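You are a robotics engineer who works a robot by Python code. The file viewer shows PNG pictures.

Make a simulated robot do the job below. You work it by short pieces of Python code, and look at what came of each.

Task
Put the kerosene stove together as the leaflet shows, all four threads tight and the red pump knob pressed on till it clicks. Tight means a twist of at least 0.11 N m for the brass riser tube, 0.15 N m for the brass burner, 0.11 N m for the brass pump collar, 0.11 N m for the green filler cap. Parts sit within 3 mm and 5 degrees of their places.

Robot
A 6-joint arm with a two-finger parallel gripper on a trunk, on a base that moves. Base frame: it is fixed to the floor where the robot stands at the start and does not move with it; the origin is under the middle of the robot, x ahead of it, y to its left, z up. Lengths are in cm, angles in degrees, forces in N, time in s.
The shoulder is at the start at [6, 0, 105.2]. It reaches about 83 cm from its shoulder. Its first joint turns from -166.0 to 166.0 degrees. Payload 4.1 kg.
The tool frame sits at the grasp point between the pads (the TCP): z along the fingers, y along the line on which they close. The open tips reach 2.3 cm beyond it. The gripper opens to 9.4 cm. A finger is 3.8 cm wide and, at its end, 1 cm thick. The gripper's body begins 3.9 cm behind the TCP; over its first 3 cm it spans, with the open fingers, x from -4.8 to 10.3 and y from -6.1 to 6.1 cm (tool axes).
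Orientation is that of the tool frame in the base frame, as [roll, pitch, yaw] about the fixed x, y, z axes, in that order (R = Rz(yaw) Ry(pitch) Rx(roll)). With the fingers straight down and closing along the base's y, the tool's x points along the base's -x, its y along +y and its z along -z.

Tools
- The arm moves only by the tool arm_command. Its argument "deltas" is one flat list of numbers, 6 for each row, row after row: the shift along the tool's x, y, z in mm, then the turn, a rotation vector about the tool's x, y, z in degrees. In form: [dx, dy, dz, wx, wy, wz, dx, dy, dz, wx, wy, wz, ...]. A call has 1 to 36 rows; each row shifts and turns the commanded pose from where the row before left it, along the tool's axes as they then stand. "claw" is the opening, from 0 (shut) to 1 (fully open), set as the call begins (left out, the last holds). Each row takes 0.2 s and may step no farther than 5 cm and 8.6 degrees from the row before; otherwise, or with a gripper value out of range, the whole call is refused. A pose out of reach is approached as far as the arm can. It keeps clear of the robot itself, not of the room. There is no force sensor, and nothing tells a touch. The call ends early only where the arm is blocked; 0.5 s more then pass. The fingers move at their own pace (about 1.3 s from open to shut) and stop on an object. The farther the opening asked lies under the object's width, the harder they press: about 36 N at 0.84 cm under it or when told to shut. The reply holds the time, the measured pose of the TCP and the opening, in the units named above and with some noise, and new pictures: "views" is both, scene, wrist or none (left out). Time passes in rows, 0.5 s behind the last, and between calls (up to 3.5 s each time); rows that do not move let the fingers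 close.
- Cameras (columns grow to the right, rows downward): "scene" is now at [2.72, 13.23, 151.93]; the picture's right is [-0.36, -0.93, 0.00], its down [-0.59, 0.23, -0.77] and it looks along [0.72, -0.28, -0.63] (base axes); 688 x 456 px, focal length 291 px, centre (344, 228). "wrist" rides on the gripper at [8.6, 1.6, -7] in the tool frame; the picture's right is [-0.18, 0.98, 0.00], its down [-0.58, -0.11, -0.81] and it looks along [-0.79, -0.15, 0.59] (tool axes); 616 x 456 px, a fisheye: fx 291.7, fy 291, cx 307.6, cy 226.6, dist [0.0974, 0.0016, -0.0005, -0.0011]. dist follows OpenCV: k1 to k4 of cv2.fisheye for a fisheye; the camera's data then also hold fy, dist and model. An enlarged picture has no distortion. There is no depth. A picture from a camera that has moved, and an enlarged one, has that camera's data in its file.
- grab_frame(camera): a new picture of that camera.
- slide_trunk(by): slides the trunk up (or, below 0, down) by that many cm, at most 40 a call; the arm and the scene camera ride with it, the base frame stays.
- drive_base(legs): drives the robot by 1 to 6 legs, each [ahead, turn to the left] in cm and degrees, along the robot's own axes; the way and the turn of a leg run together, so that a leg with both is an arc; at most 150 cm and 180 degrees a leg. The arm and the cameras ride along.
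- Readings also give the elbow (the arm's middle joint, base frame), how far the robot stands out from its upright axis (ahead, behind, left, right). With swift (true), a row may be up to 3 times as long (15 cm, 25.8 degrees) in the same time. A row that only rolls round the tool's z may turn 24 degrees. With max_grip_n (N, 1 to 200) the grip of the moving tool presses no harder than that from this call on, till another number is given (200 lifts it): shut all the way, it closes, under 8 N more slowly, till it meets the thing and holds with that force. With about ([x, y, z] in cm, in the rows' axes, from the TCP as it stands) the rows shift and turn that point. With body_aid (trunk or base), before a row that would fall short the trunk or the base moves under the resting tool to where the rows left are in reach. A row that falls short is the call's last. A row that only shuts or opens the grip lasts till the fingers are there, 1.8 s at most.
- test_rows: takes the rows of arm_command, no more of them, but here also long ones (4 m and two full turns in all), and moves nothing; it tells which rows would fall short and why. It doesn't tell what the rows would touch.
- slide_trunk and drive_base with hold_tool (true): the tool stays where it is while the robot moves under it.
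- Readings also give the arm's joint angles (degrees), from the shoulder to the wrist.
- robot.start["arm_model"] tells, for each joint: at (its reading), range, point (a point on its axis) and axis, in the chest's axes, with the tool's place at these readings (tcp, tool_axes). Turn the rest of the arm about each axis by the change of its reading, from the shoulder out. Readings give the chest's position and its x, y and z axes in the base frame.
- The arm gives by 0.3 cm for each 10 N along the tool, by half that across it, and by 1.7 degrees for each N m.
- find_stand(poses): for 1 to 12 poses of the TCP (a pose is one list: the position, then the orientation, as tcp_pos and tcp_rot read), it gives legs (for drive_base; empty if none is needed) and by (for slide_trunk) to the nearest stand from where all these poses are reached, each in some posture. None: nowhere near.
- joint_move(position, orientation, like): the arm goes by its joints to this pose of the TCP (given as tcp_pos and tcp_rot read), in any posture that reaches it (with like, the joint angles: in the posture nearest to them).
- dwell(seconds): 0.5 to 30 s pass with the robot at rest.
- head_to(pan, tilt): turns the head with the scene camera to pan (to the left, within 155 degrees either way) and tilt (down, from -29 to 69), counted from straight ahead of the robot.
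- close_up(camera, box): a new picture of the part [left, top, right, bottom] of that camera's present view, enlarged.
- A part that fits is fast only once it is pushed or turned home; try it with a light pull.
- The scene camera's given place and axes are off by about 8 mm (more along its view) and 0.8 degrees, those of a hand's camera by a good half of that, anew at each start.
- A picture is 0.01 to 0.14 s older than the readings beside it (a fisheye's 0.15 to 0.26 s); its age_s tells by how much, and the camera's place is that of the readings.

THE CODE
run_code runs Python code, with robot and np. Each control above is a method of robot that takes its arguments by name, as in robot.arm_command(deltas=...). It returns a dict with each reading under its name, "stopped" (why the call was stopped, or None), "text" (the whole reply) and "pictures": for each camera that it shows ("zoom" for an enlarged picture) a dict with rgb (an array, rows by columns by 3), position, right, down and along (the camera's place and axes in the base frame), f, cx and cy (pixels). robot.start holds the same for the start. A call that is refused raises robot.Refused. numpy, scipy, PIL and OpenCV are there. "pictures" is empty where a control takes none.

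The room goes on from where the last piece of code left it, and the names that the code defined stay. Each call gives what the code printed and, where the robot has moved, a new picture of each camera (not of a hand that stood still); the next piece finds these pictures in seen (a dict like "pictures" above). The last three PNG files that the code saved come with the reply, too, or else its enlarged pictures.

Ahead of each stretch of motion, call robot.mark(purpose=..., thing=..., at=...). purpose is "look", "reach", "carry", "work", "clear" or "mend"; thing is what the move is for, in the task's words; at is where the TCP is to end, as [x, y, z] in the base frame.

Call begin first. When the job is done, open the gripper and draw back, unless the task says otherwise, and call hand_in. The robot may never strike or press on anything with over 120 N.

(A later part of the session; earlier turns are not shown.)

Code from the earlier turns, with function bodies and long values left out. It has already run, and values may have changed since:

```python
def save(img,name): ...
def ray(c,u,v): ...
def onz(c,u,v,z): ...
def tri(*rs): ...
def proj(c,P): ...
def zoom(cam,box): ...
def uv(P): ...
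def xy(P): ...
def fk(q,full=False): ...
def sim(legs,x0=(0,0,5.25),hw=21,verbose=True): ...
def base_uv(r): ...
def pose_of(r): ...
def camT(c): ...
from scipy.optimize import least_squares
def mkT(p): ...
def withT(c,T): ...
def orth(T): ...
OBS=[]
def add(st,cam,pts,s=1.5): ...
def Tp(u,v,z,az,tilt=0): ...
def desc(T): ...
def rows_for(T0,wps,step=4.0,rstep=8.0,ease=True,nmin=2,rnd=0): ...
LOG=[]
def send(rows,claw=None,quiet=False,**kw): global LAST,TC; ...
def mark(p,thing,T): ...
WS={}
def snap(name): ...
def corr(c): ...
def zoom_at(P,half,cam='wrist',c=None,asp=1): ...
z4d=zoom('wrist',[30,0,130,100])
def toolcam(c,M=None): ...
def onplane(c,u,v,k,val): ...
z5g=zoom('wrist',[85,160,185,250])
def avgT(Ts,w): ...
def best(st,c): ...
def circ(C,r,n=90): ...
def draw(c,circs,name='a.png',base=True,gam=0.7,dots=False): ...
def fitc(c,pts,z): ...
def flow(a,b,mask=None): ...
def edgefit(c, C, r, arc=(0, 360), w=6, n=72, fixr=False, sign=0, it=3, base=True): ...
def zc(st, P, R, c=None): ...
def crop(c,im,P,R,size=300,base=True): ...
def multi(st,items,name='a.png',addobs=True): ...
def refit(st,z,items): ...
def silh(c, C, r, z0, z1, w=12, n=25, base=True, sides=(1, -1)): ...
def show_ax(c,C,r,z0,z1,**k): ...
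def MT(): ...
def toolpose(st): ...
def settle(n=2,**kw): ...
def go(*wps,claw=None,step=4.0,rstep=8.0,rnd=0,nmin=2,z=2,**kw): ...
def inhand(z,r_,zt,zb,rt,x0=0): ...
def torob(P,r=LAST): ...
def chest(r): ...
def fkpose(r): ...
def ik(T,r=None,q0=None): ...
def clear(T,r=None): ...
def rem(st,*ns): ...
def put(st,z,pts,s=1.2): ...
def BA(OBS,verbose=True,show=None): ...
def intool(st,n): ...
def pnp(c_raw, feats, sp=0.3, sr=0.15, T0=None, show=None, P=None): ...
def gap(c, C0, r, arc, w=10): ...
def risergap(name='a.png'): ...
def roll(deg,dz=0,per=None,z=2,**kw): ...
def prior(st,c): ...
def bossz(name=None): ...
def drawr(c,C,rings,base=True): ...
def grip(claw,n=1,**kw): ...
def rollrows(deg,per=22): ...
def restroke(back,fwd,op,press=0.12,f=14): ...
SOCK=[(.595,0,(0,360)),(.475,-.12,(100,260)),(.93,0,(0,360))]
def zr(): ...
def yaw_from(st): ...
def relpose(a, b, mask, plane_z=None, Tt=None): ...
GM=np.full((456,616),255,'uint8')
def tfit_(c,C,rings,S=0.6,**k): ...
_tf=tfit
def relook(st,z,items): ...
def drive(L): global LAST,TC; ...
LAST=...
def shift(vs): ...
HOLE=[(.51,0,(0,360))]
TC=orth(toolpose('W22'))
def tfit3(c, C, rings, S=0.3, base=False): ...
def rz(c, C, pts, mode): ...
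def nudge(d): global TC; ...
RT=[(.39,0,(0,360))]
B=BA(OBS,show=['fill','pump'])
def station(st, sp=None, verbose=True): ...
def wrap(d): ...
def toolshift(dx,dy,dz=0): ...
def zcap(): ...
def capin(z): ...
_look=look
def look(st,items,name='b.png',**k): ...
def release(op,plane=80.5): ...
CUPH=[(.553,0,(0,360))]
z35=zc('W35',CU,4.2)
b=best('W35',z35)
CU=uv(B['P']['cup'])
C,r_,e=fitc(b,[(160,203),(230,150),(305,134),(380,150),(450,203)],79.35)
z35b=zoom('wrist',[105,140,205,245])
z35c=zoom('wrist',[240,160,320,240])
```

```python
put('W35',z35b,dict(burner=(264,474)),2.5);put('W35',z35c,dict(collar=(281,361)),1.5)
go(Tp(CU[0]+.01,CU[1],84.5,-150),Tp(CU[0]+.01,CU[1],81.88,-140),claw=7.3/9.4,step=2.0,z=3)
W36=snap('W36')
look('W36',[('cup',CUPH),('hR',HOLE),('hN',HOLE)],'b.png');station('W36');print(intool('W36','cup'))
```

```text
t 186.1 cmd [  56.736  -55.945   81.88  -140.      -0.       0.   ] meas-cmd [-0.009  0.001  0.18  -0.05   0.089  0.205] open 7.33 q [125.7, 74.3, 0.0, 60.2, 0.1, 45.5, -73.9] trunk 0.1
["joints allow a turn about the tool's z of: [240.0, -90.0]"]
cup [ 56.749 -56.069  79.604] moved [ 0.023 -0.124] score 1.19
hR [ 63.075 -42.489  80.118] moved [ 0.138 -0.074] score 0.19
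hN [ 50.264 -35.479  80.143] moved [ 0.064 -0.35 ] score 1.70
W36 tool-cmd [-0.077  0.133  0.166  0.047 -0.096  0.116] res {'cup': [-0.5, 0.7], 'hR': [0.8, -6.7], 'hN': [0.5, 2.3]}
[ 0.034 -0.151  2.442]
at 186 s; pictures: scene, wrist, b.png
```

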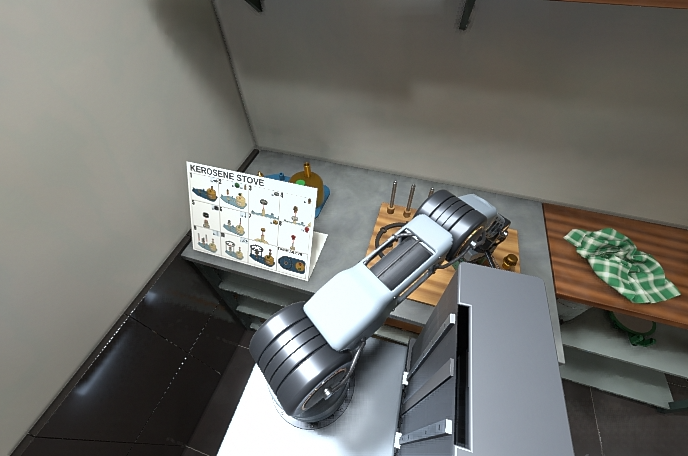

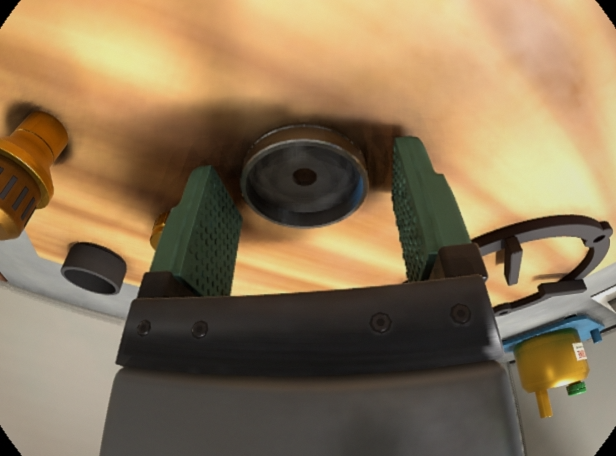

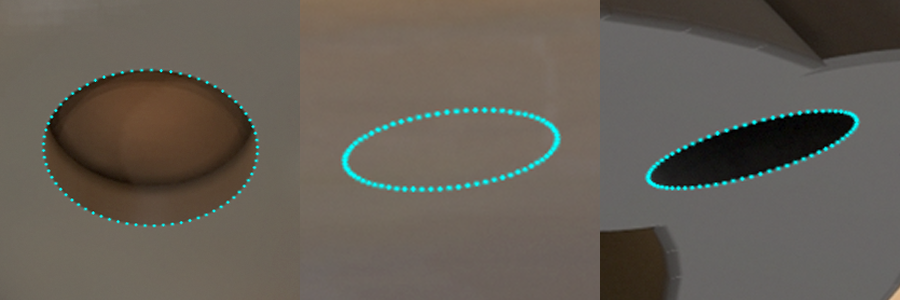

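```python
rem('W36','hR');station('W36');z36=zoom('wrist',[45,220,145,320])
c_=intool('W36','cup');print(c_)
go(toolshift(c_[0],c_[1],0.2),z=0,quiet=True);grip(0,n=3,max_grip_n=12)
z37=zoom('wrist',[225,100,385,260]);c=toolcam(z37)
CUPR=[(.553,0,(0,360)),(2.5,-.85,(-60,60)),(2.5,-.85,(120,240)),(2.75,-.8,(130,230))]
def depthscan(c,C,rings,span=0.5,S=0.3):
    C,sc,_=_tf(c,C,rings[:1],S,base=False);v=(C-c['position'])/np.linalg.norm(C-c['position']);out=[]
    for t in np.arange(-span,span+.01,0.1):
        C1,sc,_=_tf(c,C+t*v,rings,0.03,base=False);out.append((sc,C1))
    return max(out,key=lambda x:x[0])
C,sc,_=_tf(c,[0,0,2.25],CUPH,0.4,base=False);print(C,sc)
for zz_ in (2.1,2.25,2.4):
    C,_,_=_tf(c,[0,0,zz_],CUPH,0.4,base=False);print(C,edgefit(c,C+[0,0,-.8],2.75,arc=(125,235),w=8,base=False,fixr=True)[0],edgefit(c,C+[0,0,.25],2.76,arc=(-55,55),w=8,base=False,fixr=True)[0])
save(np.hstack([draw(c,[(C,.553)],None,base=False),z36['rgb']]),'a.png')
```

```text
W36 tool-cmd [-0.092  0.122  0.189 -0.008 -0.015  0.138] res {'cup': [0.2, -0.2], 'hN': [0.1, 0.5]}
[ 0.019 -0.151  2.465]
["joints allow a turn about the tool's z of: [240.0, -90.0]"]
t 188.8 cmd [  56.819  -56.073   81.68  -140.      -0.       0.   ] meas-cmd [-0.036  0.184  0.38  -0.05   0.089  0.205] open 5.43 q [125.7, 74.8, 0.0, 59.2, 0.1, 46.0, -73.9] trunk 0.1
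["joints allow a turn about the tool's z of: [240.0, -90.0]"]
[0.212 0.013 2.25 ] 1.1994430130417235
[0.348 0.044 2.1  ] [0.424 0.057 1.3  ] [0.272 0.043 2.35 ]
[0.212 0.013 2.25 ] [0.22  0.006 1.45 ] [ 0.139 -0.001  2.5  ]
[ 0.074 -0.015  2.4  ] [ 0.007 -0.034  1.6  ] [ 0.045 -0.018  2.65 ]
at 189 s; pictures: scene, wrist, a.png
```

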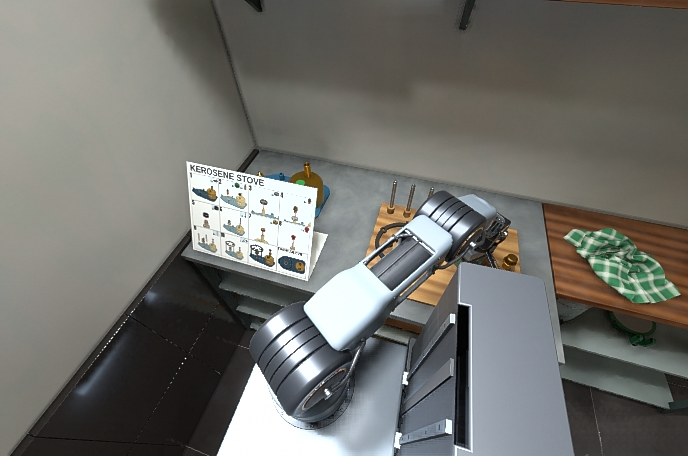

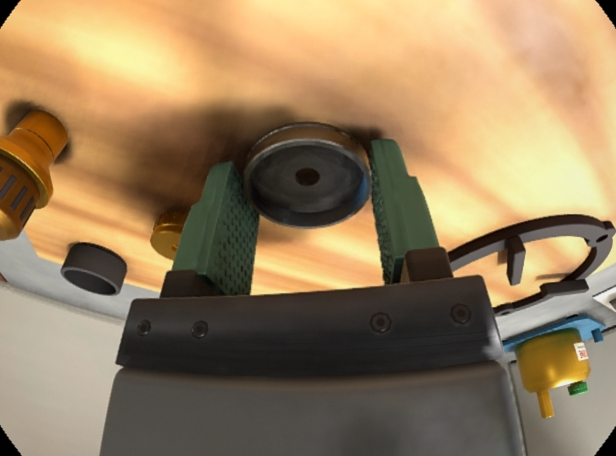

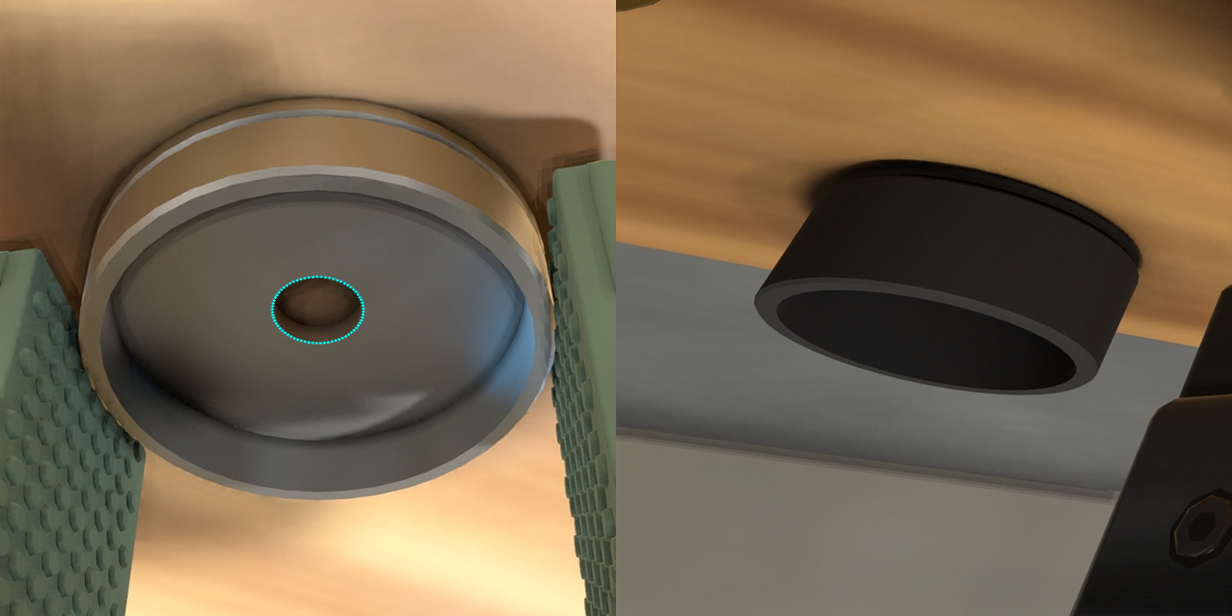

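```python
def lg(i):
    tc,rr=LOG[i];print(i,rr['time_s'],'cmd',desc(tc)[:3],'fk-cmd',wrap(desc(fkpose(rr))-desc(tc)),'meas-cmd',wrap(desc(pose_of(rr))-desc(tc))[:3],'chest',rr['chest position'],rr['chest axes'][2],rr['elbow'])
for i in list(range(5,11))+list(range(len(LOG)-6,len(LOG))): lg(i)
zz=zoom('scene',[380,160,560,300]);save(zz['rgb'],'a.png')
```

```text
5 62.9 cmd [69.3 19.5 95. ] fk-cmd [-0.001  0.163  0.032  0.114  0.007 -0.002] meas-cmd [0.011 0.064 0.02 ] chest [9.88, -1.08, 115.92] [-0.0001, 0.0001, 1.0] [39.98, 8.88, 125.99]
6 65.5 cmd [70.45 21.9  91.  ] fk-cmd [-0.008  0.128  0.13  -0.083  0.15  -0.145] meas-cmd [ 0.015 -0.041  0.09 ] chest [9.87, -1.08, 115.92] [-0.0001, 0.0, 1.0] [40.87, 9.95, 120.99]
7 66.6 cmd [70.35 21.97 88.6 ] fk-cmd [ 0.043  0.166  0.017 -0.074  0.047 -0.169] meas-cmd [ 0.104  0.019 -0.13 ] chest [9.87, -1.08, 115.92] [0.0, 0.0, 1.0] [41.15, 10.23, 119.09]
8 69.0 cmd [70.35 21.97 87.15] fk-cmd [-0.024  0.128  0.01  -0.014  0.229 -0.206] meas-cmd [-0.091 -0.049 -0.1  ] chest [9.93, -1.07, 115.92] [0.0006, 0.0001, 1.0] [41.41, 10.2, 118.06]
9 70.2 cmd [70.35 21.97 86.85] fk-cmd [-0.037 -0.012  0.267 -0.01   0.172 -0.219] meas-cmd [-0.091 -0.049  0.19 ] chest [9.88, -1.22, 115.94] [-0.0001, -0.0001, 1.0] [41.18, 10.28, 118.27]
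10 72.5 cmd [70.35 21.97 86.85] fk-cmd [0.    0.006 0.159 0.148 0.035 0.013] meas-cmd [-0.107  0.02   0.25 ] chest [9.92, -1.18, 115.8] [-0.0006, -0.0002, 1.0] [41.16, 9.88, 117.98]
46 178.3 cmd [66.179  3.329 91.65 ] fk-cmd [-0.015  0.138 -0.006  0.377 -0.037  0.072] meas-cmd [-0.02  0.15 -0.04] chest [6.22, -30.42, 115.96] [0.0, 0.0002, 1.0] [36.09, -13.78, 119.25]
47 179.5 cmd [66.179  3.329 91.65 ] fk-cmd [-0.063  0.075 -0.012 -0.14  -0.043  0.083] meas-cmd [-0.07   0.035 -0.14 ] chest [6.23, -30.44, 115.96] [0.0001, 0.0, 1.0] [35.97, -14.08, 119.58]
48 184.0 cmd [ 56.726 -55.945  88.5  ] fk-cmd [-0.026 -0.216 -0.159 -0.019 -0.003 -0.356] meas-cmd [-0.14  -0.323 -0.21 ] chest [6.22, -30.46, 115.96] [0.0, -0.0001, 1.0] [30.04, -43.37, 125.33]
49 186.1 cmd [ 56.736 -55.945  81.88 ] fk-cmd [-0.103  0.093  0.317 -0.052  0.035  0.065] meas-cmd [-0.009  0.001  0.18 ] chest [6.23, -30.46, 115.96] [0.0001, -0.0001, 1.0] [30.38, -44.25, 120.98]
50 186.7 cmd [ 56.819 -56.073  81.68 ] fk-cmd [-0.079  0.158  0.378 -0.051 -0.053  0.126] meas-cmd [-0.065  0.171  0.36 ] chest [6.24, -30.46, 115.96] [0.0002, -0.0002, 1.0] [30.83, -44.22, 120.59]
51 188.8 cmd [ 56.819 -56.073  81.68 ] fk-cmd [-0.     0.106  0.478 -0.051  0.036  0.065] meas-cmd [-0.036  0.184  0.38 ] chest [6.23, -30.45, 115.96] [0.0001, -0.0001, 1.0] [30.83, -44.22, 120.59]
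at 189 s; pictures: a.png
```

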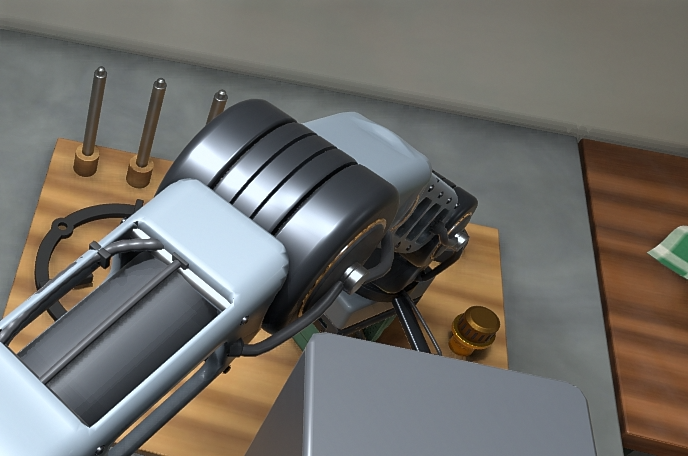

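```python
Wn=robot.grab_frame(camera='wrist')['pictures']['wrist']
m=np.full((456,616),255,'uint8');m[115:,135:500]=0;m[265:,100:520]=0;m[:30,:40]=0;m[:30,-40:]=0;m[420:]=0
print(relpose(W36,Wn,m,80.0))
z36b=zoom('wrist',[45,220,145,320]);p,d=flow(z36['rgb'],z36b['rgb']);print(np.median(d,0),z36['f'])
zt1=zoom('wrist',[170,140,270,240]);zt2=zoom('wrist',[345,115,445,215])
save(np.hstack([zt1['rgb'],zt2['rgb']]),'a.png')
```

```text
(array([-0.095, -0.127,  0.076, -0.027,  0.005,  0.072]), 106, np.float64(0.12342389730150671))
[0.867 0.91 ] 1110.1
at 189 s; pictures: a.png
```

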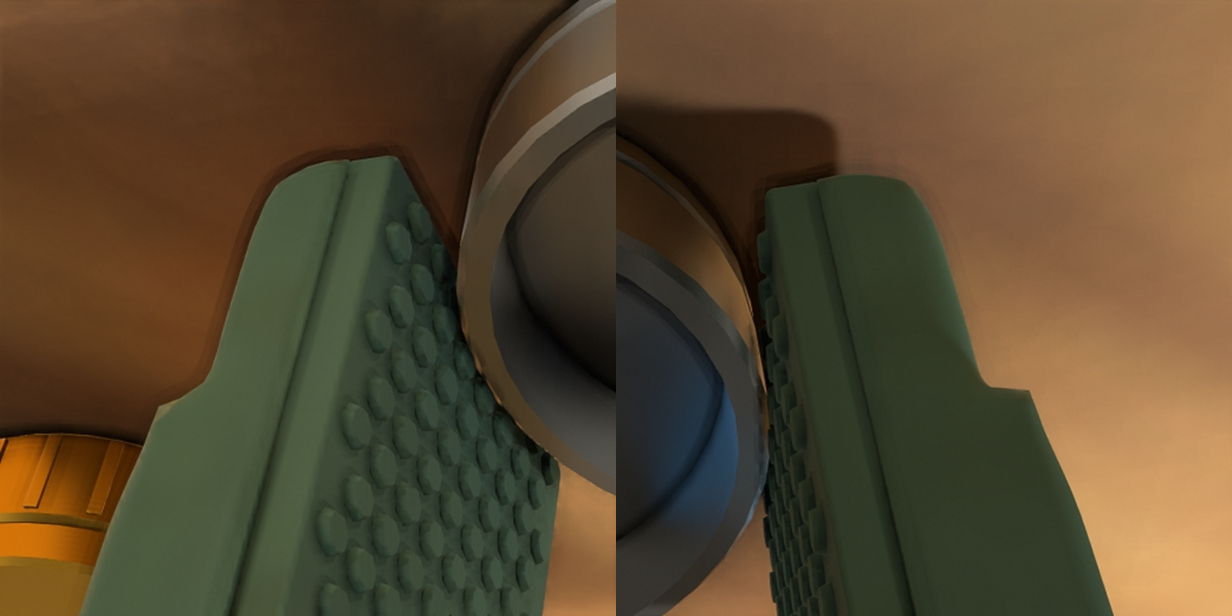

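```python
nudge([0,0.12,0.25,0,0.03,0.13])
mark('carry','grey spirit cup',Tp(70.37,21.99,89.4,-80))
d=desc(TC);go(Tp(d[0],d[1],87,-140),Tp(61,-43,99.5,-120),Tp(68,-15,102,-90),rnd=1,z=0,step=4.3)
r=shift(9)
```

```text
t 192.1 cmd [ 68. -15. 102. -90.  -0.   0.] meas-cmd [ 0.381  0.094 -0.11  -0.25  -0.2    0.001] open 5.43 q [83.4, 56.5, 0.0, 57.8, 0.0, 65.9, -81.3] trunk 0.1
["joints allow a turn about the tool's z of: [250.0, -90.0]"]
legs [[np.float64(1.0), np.float64(-2.31)], [31.7, 0]] from 9.07 -29.7 91.94 to u 9.28
None base [9.096 2.322] [9.164 2.559] 89.95 89.94
TC [ 68.904  15.524 102.    -92.082  -0.      0.   ] meas-TC [ 0.172  0.142 -0.17  -0.068 -0.2    0.008] [83.3, 56.4, 0.0, 57.9, 0.0, 65.8, -81.2]
chest z [0.0002, 0.0013, 1.0]
at 194 s; pictures: scene, wrist
```

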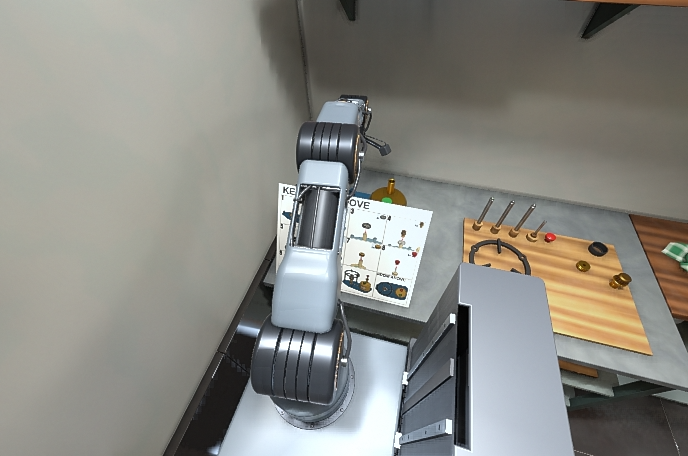

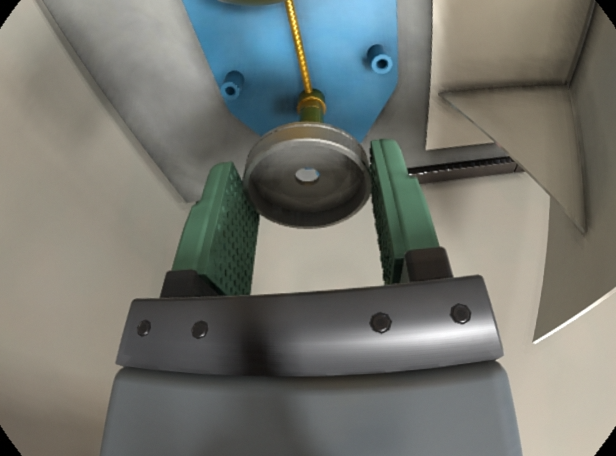

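```python
RTp=uv(B['P']['rtop']);print(RTp,uv(B['P']['stud']))
AX=np.array([70.365,21.99])
def held_target(P,h,az,tilt=0):
    # TCP pose that puts the tool-frame point h at the table-frame point P
    T=Tp(0,0,0,az,tilt);T[:3,3]=xy(P)-T[:3,:3]@np.array(h,float);return T
hcup=[0.10,-0.01,2.63]
go(held_target([*AX,91.3],hcup,-92),step=3,z=0,quiet=True);go(held_target([*AX,89.0],hcup,-92),step=.8,z=3)
W37=snap('W37')
look('W37',[('sN',SOCK),('sF',SOCK)],'b.png');station('W37')
def pt_tool(st,P): return (np.linalg.inv(toolpose(st))@np.r_[xy(P),1])[:3]
print('stud top in tool',pt_tool('W37',[*AX,88.28]))
z37=zoom('wrist',[225,60,385,220]);c=toolcam(z37);print(_tf(c,[0.1,0,2.38],CUPH,0.3,base=False))
draw(best('W37',z37),[([*AX,81.55],1.5),([*AX,79.7],1.5)]);
```

```text
[70.364 21.988 88.277] [70.365 21.988 82.54 ]
["joints allow a turn about the tool's z of: [240.0, -90.0]"]
t 197.7 cmd [ 70.358  22.09   91.63  -92.     -0.      0.   ] meas-cmd [-0.178  0.024 -0.19  -0.15  -0.196  0.107] open 5.41 q [77.5, 73.9, 0.0, 42.9, 0.1, 63.3, -75.4] trunk 0.1
["joints allow a turn about the tool's z of: [240.0, -90.0]"]
sN out of view
sF [77.632 17.565 82.191] moved [0.034 0.119] score 0.49
W37 tool-cmd [-0.025 -0.051 -0.183 -0.151 -0.146  0.038] res {'sF': [-0.0, -0.2]}
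stud top in tool [ 0.05  -0.041  3.167]
(array([ 0.088, -0.012,  2.38 ]), np.float64(0.8722693357777654), array([317.389, 467.012]))
at 198 s; pictures: scene, wrist, b.png, a.png
```

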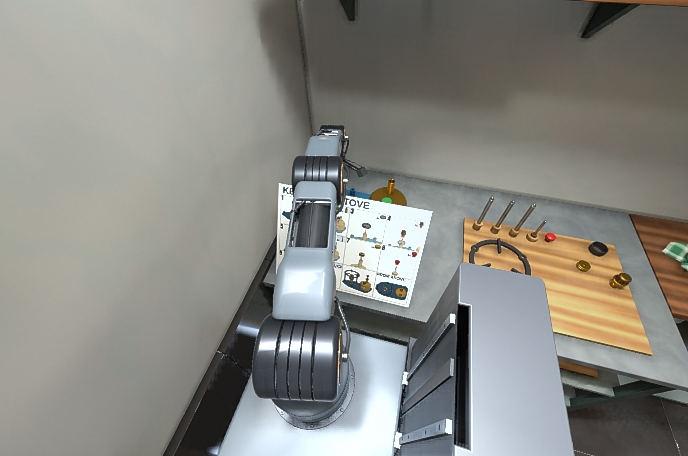

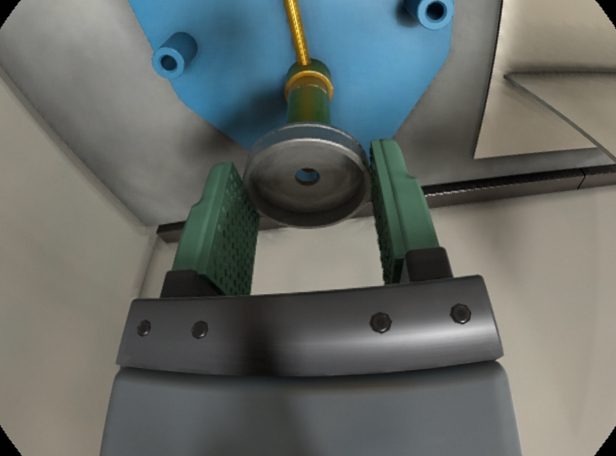

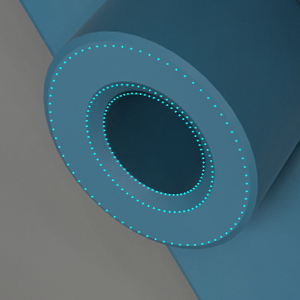

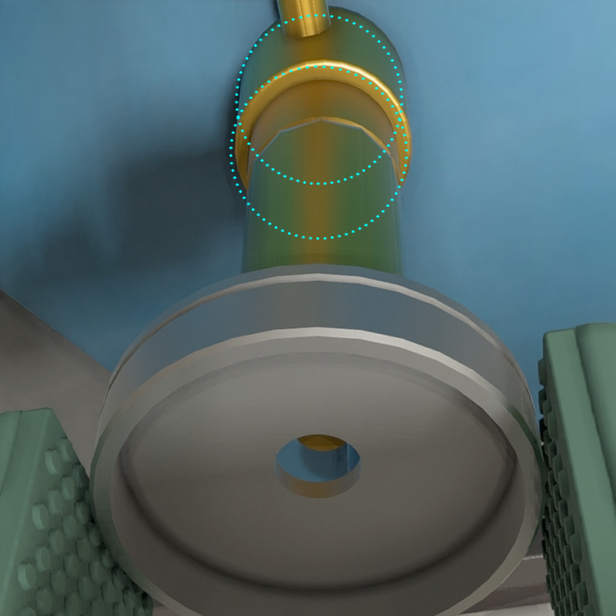

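```python
BOSS=[(1.5,-.06,(-100,100)),(1.215,0,(-60,60)),(1.5,-2.0,[(-75,-25),(25,75)])]
print(uv(B['P']['boss']))
_look('W37',[('sN',[(.595,0,(80,280)),(.475,-.12,(100,260)),(.93,0,(90,270))]),('boss',BOSS)],'b.png');station('W37')
s_=pt_tool('W37',[*AX,88.28]);print('stud top in tool',s_)
zz=zoom('wrist',[272,140,342,210]);draw(toolcam(zz),[(s_,.39),(s_+[0,0,.25],.48),([.088,-.012,2.38],.553)],base=False);
```

```text
[70.367 21.982 81.445]
sN [62.678 17.981 82.238] moved [-0.136 -0.028] score 0.89
boss [70.287 21.978 81.445] moved [-0.08  -0.003] score 0.85
W37 tool-cmd [ 0.07   0.001 -0.309 -0.228 -0.156  0.059] res {'sF': [0.4, -2.2], 'sN': [-0.6, 0.3], 'boss': [0.1, 1.5]}
stud top in tool [0.106 0.051 3.041]
at 198 s; pictures: b.png, a.png
```

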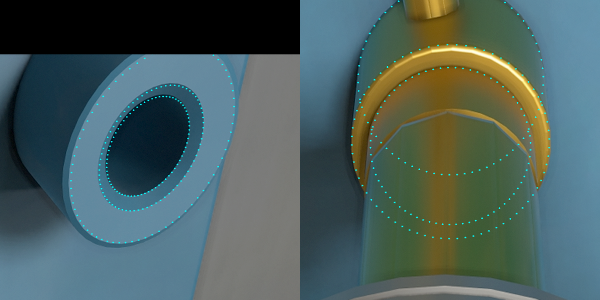

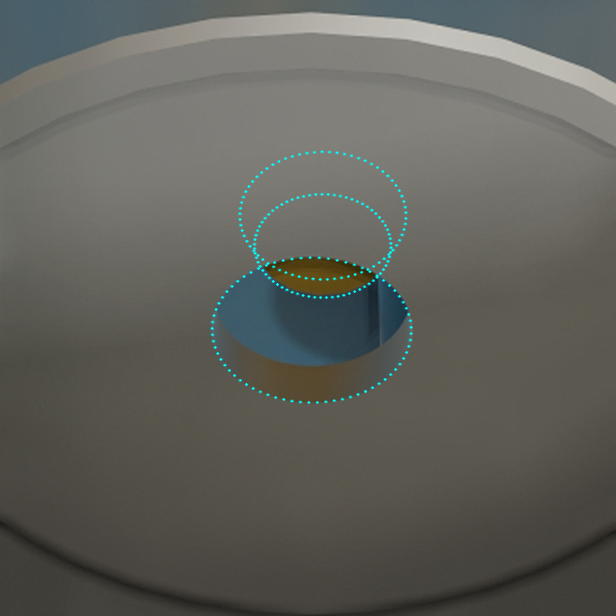

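```python
go(toolshift(.02,.05,0.9),step=.25)
zz=zoom('wrist',[235,110,380,255]);save(zz['rgb'],'a.png')
```

```text
t 199.4 cmd [ 70.308  22.072  90.73  -92.     -0.      0.   ] meas-cmd [-0.062  0.099 -0.12  -0.15  -0.196  0.107] open 5.41 q [77.6, 74.8, 0.0, 42.5, 0.1, 62.8, -75.5] trunk 0.1
["joints allow a turn about the tool's z of: [240.0, -90.0]"]
at 199 s; pictures: scene, wrist, a.png
```

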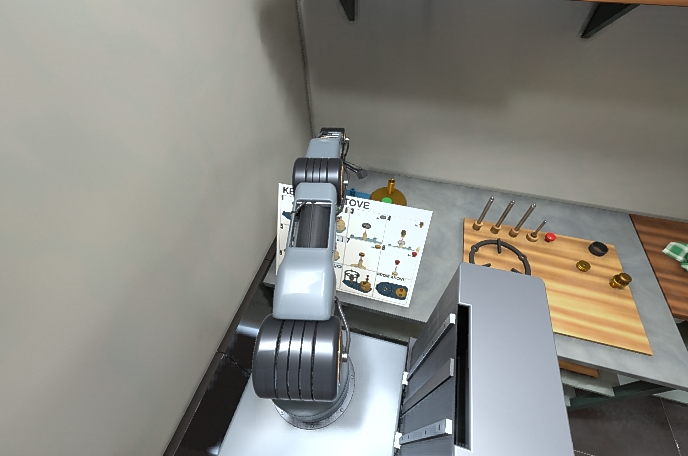

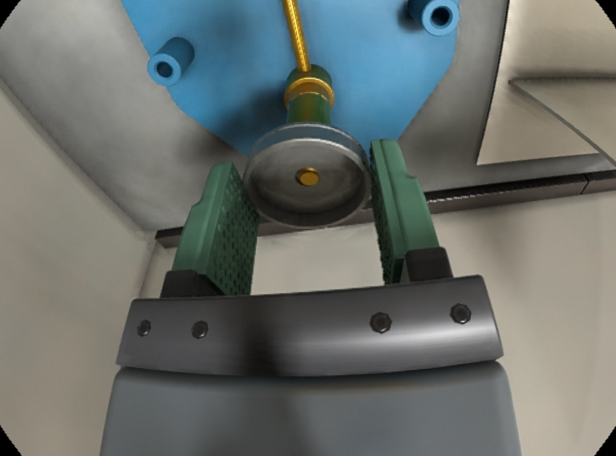

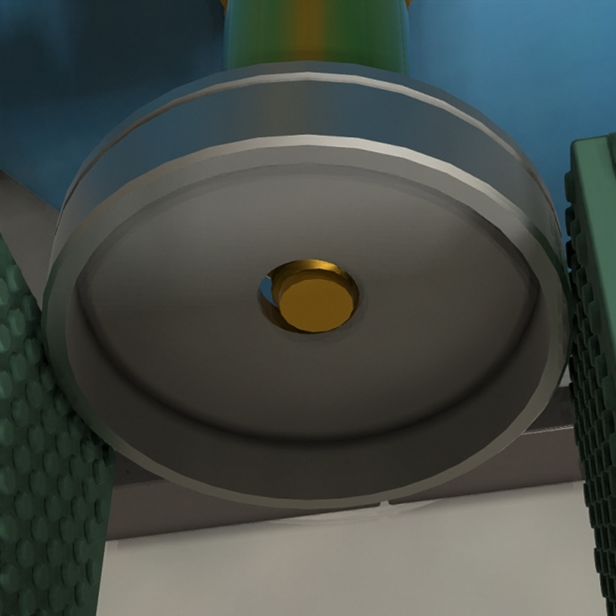

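```python
go(toolshift(0,.06,1.2),step=.3)
za=zoom('wrist',[235,110,380,255]);c=toolcam(za);print('stud top',_tf(c,[.09,0,1.15],RT,.5,base=False)[:2],'hole',_tf(c,[.09,0,2.38],[(.553,0,(-100,100))],.2,base=False)[:2])
save(za['rgb'],'a.png')
```

```text
t 201.1 cmd [ 70.248  22.074  89.53  -92.     -0.      0.   ] meas-cmd [-0.002  0.096  0.11  -0.15  -0.196  0.107] open 5.45 q [77.5, 76.3, 0.0, 41.5, 0.1, 62.3, -75.4] trunk 0.1
["joints allow a turn about the tool's z of: [240.0, -90.0]"]
stud top (array([0.202, 0.005, 1.15 ]), np.float64(1.0008514050551094)) hole (array([ 0.093, -0.005,  2.38 ]), np.float64(1.160115393228623))
at 201 s; pictures: scene, wrist, a.png
```

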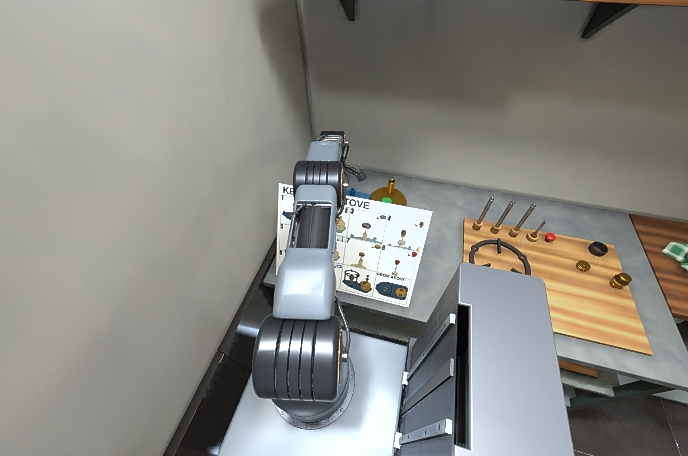

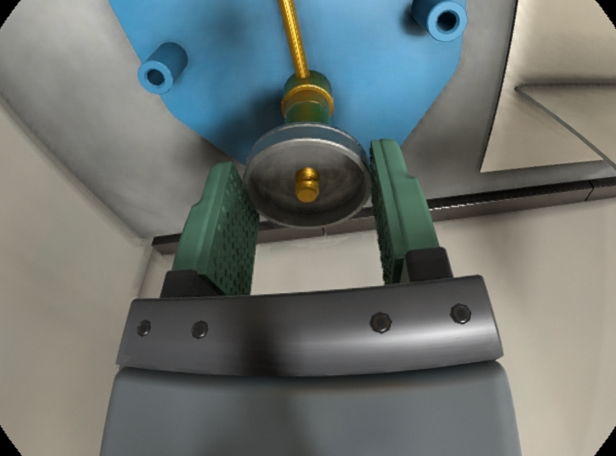

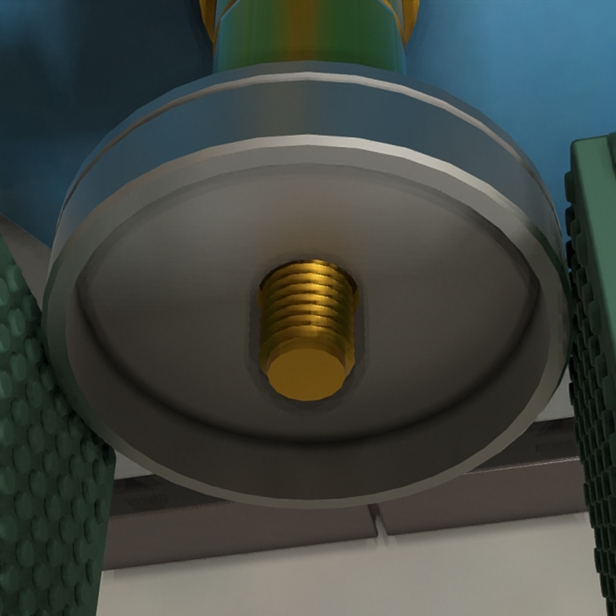

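```python
mark('clear','grey spirit cup',Tp(70.3,22,95,-92))
grip(6.6/9.4,quiet=True);zb_=zoom('wrist',[235,110,380,255]);save(zb_['rgb'],'a.png')
BU=uv(B['P']['burner'])
d=desc(TC);go(Tp(d[0],d[1],94,-92),z=0,step=2.5,quiet=True)
mark('reach','brass burner',Tp(BU[0],BU[1],85,-130))
go(Tp(69.5,14,101,-110),Tp(66,-10,102,-150),rnd=1,z=0)
r=shift(-38)
```

```text
["joints allow a turn about the tool's z of: [240.0, -90.0]"]
["joints allow a turn about the tool's z of: [240.0, -90.0]"]
t 205.7 cmd [  66.  -10.  102. -150.   -0.    0.] meas-cmd [-0.22   0.118 -0.29  -0.15  -0.236  0.21 ] open 6.65 q [108.0, 55.4, 0.0, 60.2, 0.2, 64.6, -47.9] trunk 0.1
["joints allow a turn about the tool's z of: [220.0, -120.0]"]
legs [[np.float64(-1.0), np.float64(-0.38)], [-45.4, 0]] from 9.14 2.4 89.94 to u 8.79
None base [  8.972 -43.22 ] [  9.018 -43.718] 90.05 90.17
TC [  65.841  -55.87   102.    -149.851   -0.       0.   ] meas-TC [-0.023  0.109 -0.24  -0.099 -0.187  0.123] [107.9, 55.3, 0.0, 60.2, 0.1, 64.6, -48.0]
chest z [0.0001, 0.0002, 1.0]
at 209 s; pictures: scene, wrist, a.png
```

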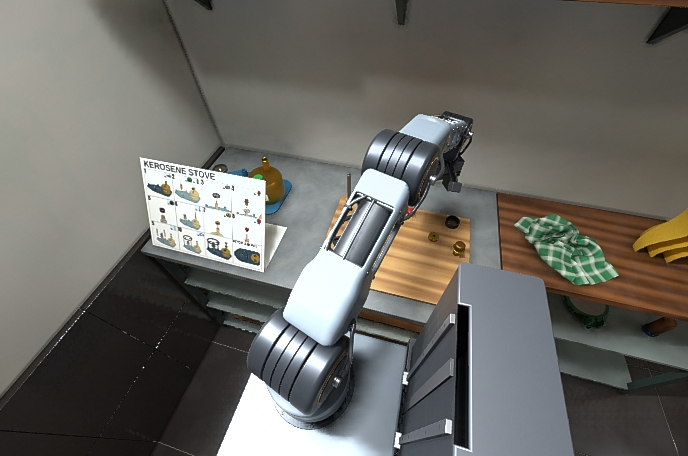

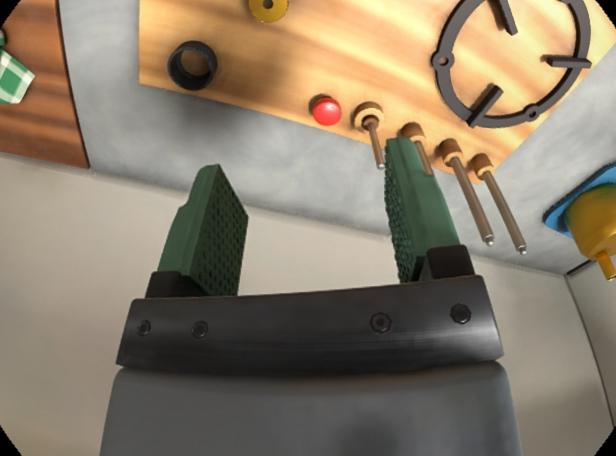

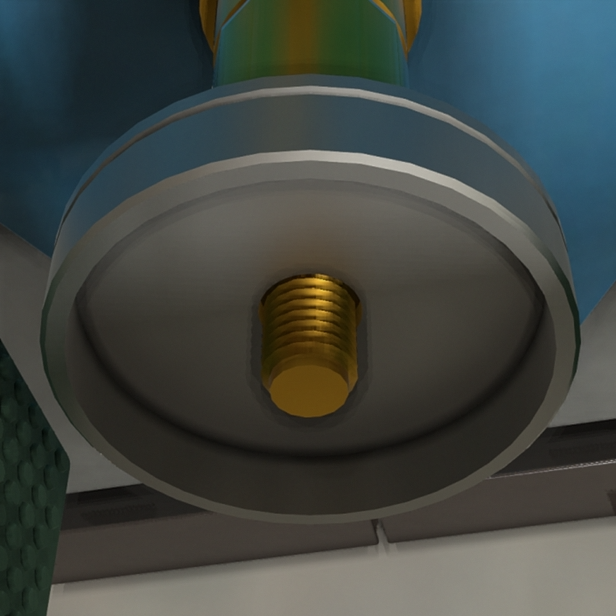

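```python
nudge([0,0.05,-0.17,0,-0.17,0.1])
W38=snap('W38');WS['W38']['loose']=True
z38a=zoom('wrist',[150,25,235,110]);z38b=zoom('wrist',[290,70,400,180])
BU=uv(B['P']['burner'])
go(Tp(BU[0],BU[1],93,-172),z=0,quiet=True);go(Tp(BU[0],BU[1],90,-178),step=1.2,z=3)
W39=snap('W39')
z39=zc('W39',BU-[0,0,2.3],4.0);z39b=zc('W39',uv(B['P']['flame'])-[0,0,.8],3.2);z39c=zc('W39',uv(B['P']['collar']),2.6)
```

```text
["joints allow a turn about the tool's z of: [210.0, -130.0]"]
t 212.1 cmd [ 59.556 -67.874  90.    182.     -0.      0.   ] meas-cmd [-0.1    0.04  -0.08   0.05   0.004 -0.1  ] open 6.65 q [121.0, 65.6, 0.0, 62.4, -0.2, 51.9, -32.7] trunk 0.1
["joints allow a turn about the tool's z of: [200.0, -140.0]"]
at 212 s; pictures: scene, wrist, 416_zoom.png, 417_zoom.png, 418_zoom.png
```

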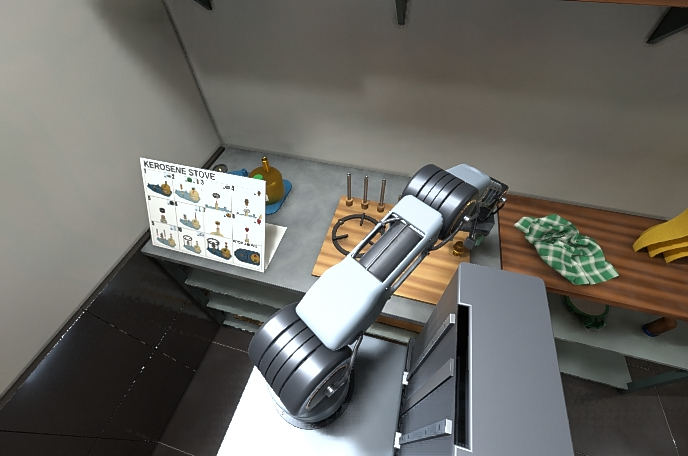

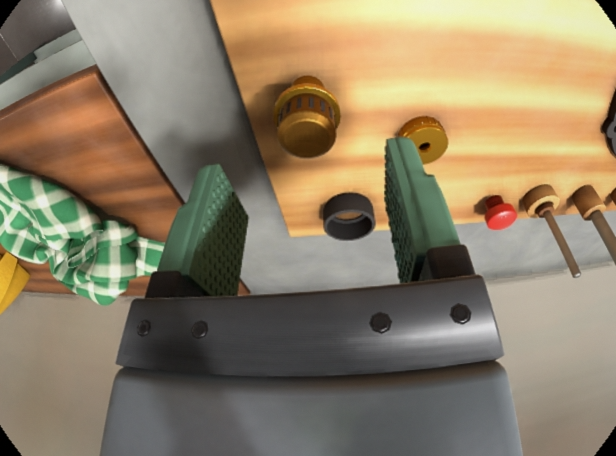

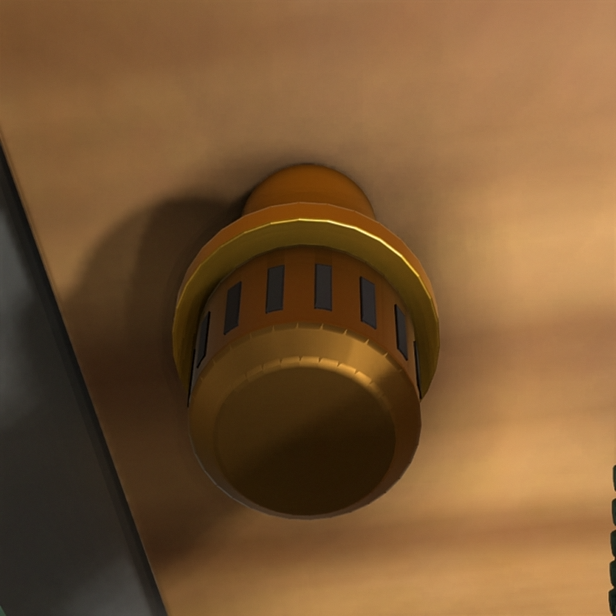

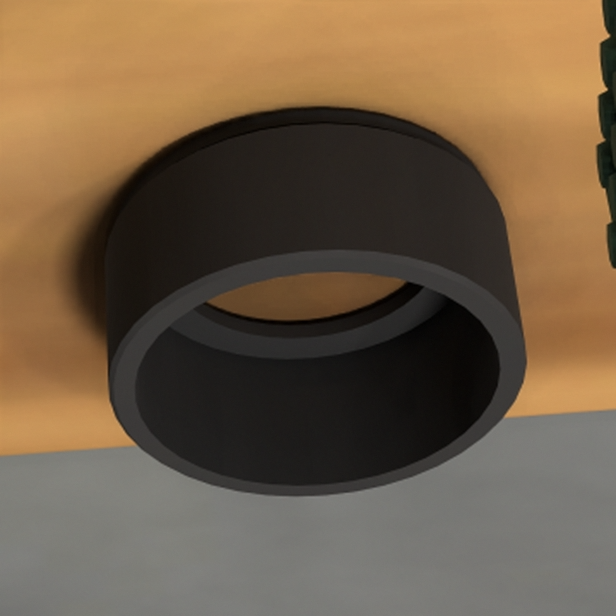

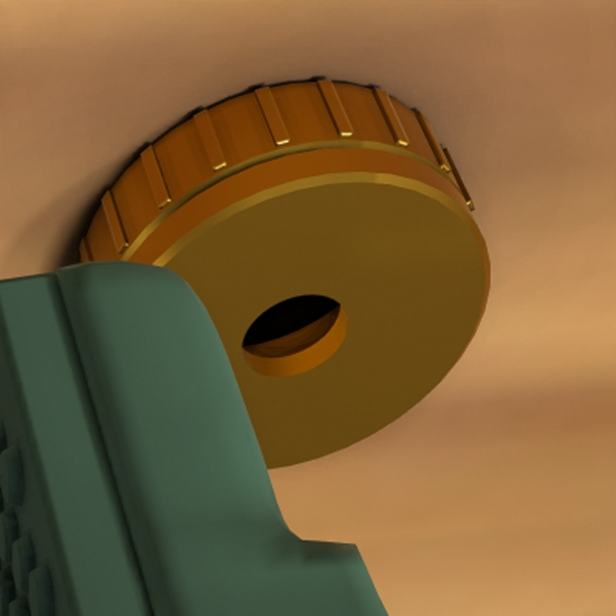

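```python
def cpx(st,z,pts,zz_):
    b=best(st,z);C,r_,e=fitc(b,pts,zz_);return proj(b,C)[0],r_
look('W39',[('rodh',[(1.76,0,(-100,100))]),('knob',[(1.5,0,(90,270))]),('rod',[(.3,0,(0,360))])],'b.png');rem('W39','rod');put('W39',W39,dict(bFR=(289,237),rod=(576.5,276)),0.8)
for st,z,n,pts,zz_ in [('W39',z39,'burner',[(216,435),(235,393),(270,372),(305,366),(350,377),(385,410),(394,440),(380,480),(340,508),(305,515),(260,503),(228,473)],84.5),
  ('W39',z39b,'flame',[(135,390),(160,342),(240,288),(330,272),(420,287),(480,325),(499,370),(470,425),(400,467),(310,486),(220,475),(160,440)],81.37),
  ('W39',z39c,'collar',[(242,347),(265,310),(310,295),(340,304),(347,322),(325,360),(280,377),(250,367)],80.7),
  ('W35',z35c,'collar',[(237,358),(250,339),(281,331),(315,343),(326,365),(310,385),(281,391),(250,381)],80.7),
  ('W35',z35b,'burner',[(152,450),(180,425),(230,418),(300,440),(355,480),(364,503),(345,525),(300,531),(230,514),(170,478)],84.5),
  ('W36',z36,'flame',[(160,303),(200,291),(280,293),(380,316),(440,345),(460,370),(440,386),(380,390),(280,372),(190,332)],81.37),
  ('W4',z4d,'flame',[(156,100),(185,71),(240,80),(310,127),(370,195),(403,285),(395,315),(360,329),(290,300),(220,233),(170,160)],81.37),
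  ('W5',z5g,'flame',[(171,330),(200,307),(250,300),(330,319),(400,365),(422,402),(405,428),(350,437),(270,420),(195,375)],81.37)]:
    p,r_=cpx(st,z,pts,zz_);put(st,z,{n:p},2);print(st,n,p,r_)
rem('S3','flame','burner');rem('S4','flame','burner');rem('W5','burner','collar');rem('W26');rem('W28');rem('W33')
B=BA(OBS,show=['burner','flame','collar','knob','rod','rodh','l1','l2','l3','hN','hL','hR','sN','sL','sF','pump','fill','rtop','boss'])
print(intool('W39','burner'),wrap(desc(toolpose('W39'))-desc(TC)))
```

```text
rodh [ 72.446 -46.249  80.821] moved [0.276 0.086] score 1.23
knob [ 72.679 -51.347  81.815] moved [0.267 0.016] score 0.82
rod [ 72.508 -46.358  88.408] moved [0.366 0.002] score 0.89
W39 burner [305.063 444.761] 1.174677234527488
W39 flame [315.718 386.063] 2.054103144640497
W39 collar [294.191 336.434] 0.47113365020167863
W35 collar [281.523 361.641] 0.4614044450917922
W35 burner [261.63  477.646] 1.186486022153963
W36 flame [321.258 343.869] 2.0569859713886665
W4 flame [289.547 210.969] 2.0424293878056723
W5 flame [300.748 373.192] 2.0442434711654487
dW [ 0.118 -0.293 -0.258 -0.091 -0.412 -0.102] [0.013 0.136 0.103 0.04  0.038 0.031] fing [1.846 0.065 2.104] mount [ 8.933  1.766 -6.895]
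W36 [ 0.061  0.05  -0.089 -0.014  0.012  0.03 ]
W37 [-0.078 -0.113  0.051  0.006 -0.061  0.054]
W39 [ 0.042 -0.071  0.022  0.019  0.014 -0.03 ]
boss [70.368 21.992 81.488] [0.023 0.026 0.172]
burner [ 59.597 -67.856  84.598] [0.062 0.059 0.182]
collar [ 64.064 -60.134  80.764] [0.059 0.035 0.179]
fill [66.341  3.39  90.291] [0.02  0.021 0.171]
flame [ 71.87  -65.926  81.483] [0.078 0.047 0.179]
hL [ 62.923 -27.707  80.131] [0.03  0.033 0.172]
hN [ 50.211 -35.12   80.127] [0.031 0.032 0.172]
hR [ 62.989 -42.405  80.124] [0.034 0.028 0.173]
knob [ 72.532 -51.365  81.803] [0.057 0.031 0.175]
l1 [ 72.301 -28.353  94.486] [0.054 0.052 0.175]
l2 [ 72.243 -34.32   94.514] [0.058 0.049 0.176]
l3 [ 72.251 -40.349  94.458] [0.062 0.047 0.177]
pump [72.927  3.134 93.953] [0.022 0.024 0.171]
rod [ 72.245 -46.341  88.418] [0.074 0.039 0.18 ]
rodh [ 72.259 -46.324  80.83 ] [0.057 0.03  0.175]
rtop [70.359 21.999 88.304] [0.022 0.025 0.17 ]
sF [77.601 17.478 82.251] [0.027 0.022 0.172]
sL [70.688 30.497 82.277] [0.026 0.035 0.171]
sN [62.825 18.021 82.276] [0.021 0.022 0.171]
  res W5 rodh [-1.177  3.353]
  res W20 fill [0.954 3.824]
[-0.076 -0.092  5.304] [-0.037  0.117 -0.099  0.067 -0.02  -0.101]
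at 212 s; pictures: b.png
```

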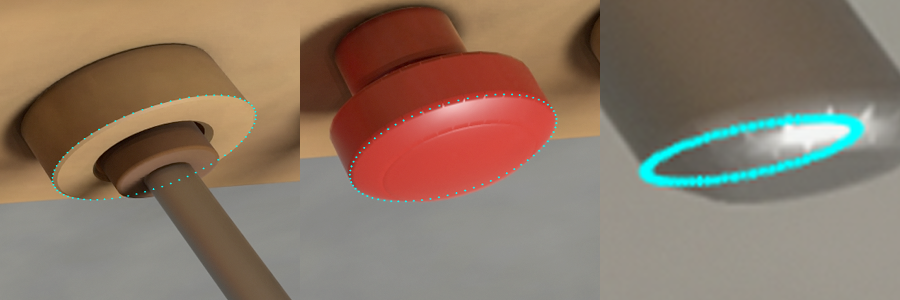

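```python
def profile(b,C,pts):
    # each item: pixels of one coaxial circle -> its radius and height
    C=xy(C)
    for name,pp in pts.items():
        def f(x): return [np.linalg.norm(onz(b,*p,x[1])[:2]-C[:2])-x[0] for p in pp]
        o=least_squares(f,[1.5,C[2]-1]);print(name,'r %.3f z %.3f'%tuple(o.x),'res %.3f'%np.abs(o.fun).max())
BU=uv(B['P']['burner']);b=best('W39',z39)
profile(b,BU,{'drum top':[(189,415),(210,362),(300,325),(380,347),(421,420),(395,482),(305,519),(220,488)],'drum foot':[(205,300),(250,258),(305,245),(370,265),(405,305)],'flange top':[(172,335),(195,272),(250,229),(305,218),(380,239),(425,290),(440,345)],'flange low':[(190,268),(240,218),(305,202),(380,224),(425,272)],'foot':[(245,208),(270,174),(305,163),(350,178),(373,212)]})
b=best('W35',z35b)
profile(b,BU,{'drum top':[(131,418),(150,392),(200,383),(280,397),(360,437),(403,482)],'flange top':[(160,300),(185,265),(240,252),(320,266),(400,304),(455,358),(466,400)],'flange low':[(175,262),(215,233),(270,226),(350,247),(430,295),(472,350)],'foot':[(318,153),(345,137),(380,136),(430,157),(468,195)],'groove':[(292,207),(330,201),(390,218),(440,258)]})
FL=uv(B['P']['flame']);b=best('W39',z39b)
profile(b,FL,{'top outer':[(108,390),(135,325),(230,266),(330,249),(440,273),(505,320),(527,368),(480,440),(310,496),(170,462)],'wall foot':[(120,215),(200,150),(320,123),(430,146),(495,205)],'lip inner top':[(206,304),(250,335),(300,338),(360,328),(425,287)],'lip inner low':[(206,302),(250,318),(300,320),(360,309),(405,284)]})
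CO=uv(B['P']['collar']);b=best('W35',z35c)
profile(b,CO,{'top':[(135,305),(180,270),(280,251),(380,282),(435,335),(446,375),(410,430),(300,460),(200,443)],'foot':[(135,198),(200,152),(280,137),(360,154),(430,205)]})
```

```text
drum top r 1.529 z 84.281 res 0.024
drum foot r 1.564 z 82.535 res 0.030
flange top r 1.889 z 82.490 res 0.034
flange low r 1.876 z 82.041 res 0.009
foot r 9.198 z 96.797 res 0.000
drum top r 1.568 z 84.378 res 0.050
flange top r 1.896 z 82.551 res 0.049
flange low r 1.922 z 82.124 res 0.067
foot r 17.901 z 95.117 res 0.000
groove r 17.901 z 95.117 res 0.000
top outer r 2.325 z 81.427 res 0.074
wall foot r 2.295 z 79.587 res 0.025
lip inner top r 1.423 z 79.745 res 0.098
lip inner low r 1.620 z 79.308 res 0.016
top r 1.640 z 80.792 res 0.034
foot r 1.738 z 79.359 res 0.041
at 212 s; pictures: none, as the robot has not moved
```

```python
go(Tp(BU[0]+.02,BU[1]-.06,87.5,-135),z=0,step=2,claw=5.4/9.4,quiet=True);go(Tp(BU[0]+.02,BU[1]-.06,85.1,-128),step=.8,z=3)
W40=snap('W40')
BUR=[(1.18,0,(0,360)),(1.55,-.3,(-180,180)),(1.89,-2.08,(-80,80))]
look('W40',[('burner',BUR),('collar',[(.465,0,(0,360))]),('flame',[(2.05,0,(0,360))]),('hR',HOLE),('hN',HOLE)],'b.png');station('W40');print(intool('W40','burner'))
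z40=zoom('wrist',[235,105,385,255]);save(z40['rgb'],'a.png')
```

```text
["joints allow a turn about the tool's z of: [240.0, -90.0]"]
t 215.5 cmd [  59.617  -67.916   85.1   -128.      -0.       0.   ] meas-cmd [0.063 0.162 0.06  0.05  0.202 0.096] open 5.44 q [121.1, 72.7, 0.0, 57.4, 0.2, 49.8, -83.2] trunk 0.1
["joints allow a turn about the tool's z of: [250.0, -90.0]"]
burner [ 59.574 -67.737  84.598] moved [-0.022  0.119] score 0.85
collar [ 64.046 -59.986  80.764] moved [-0.018  0.148] score 0.98
flame [ 71.238 -65.83   81.483] moved [-0.632  0.096] score 0.39
hR [ 62.673 -42.358  80.124] moved [-0.317  0.047] score 0.19
hN [ 50.203 -35.022  80.127] moved [-0.008  0.098] score 1.71
W40 tool-cmd [ 0.005 -0.118  0.123 -0.098  0.178 -0.02 ] res {'burner': [2.3, -0.4], 'collar': [1.8, -4.7], 'flame': [-14.2, 15.4], 'hR': [-18.9, 3.8], 'hN': [0.7, -1.9]}
[-0.124  0.132  0.625]
at 216 s; pictures: scene, wrist, b.png, a.png
```

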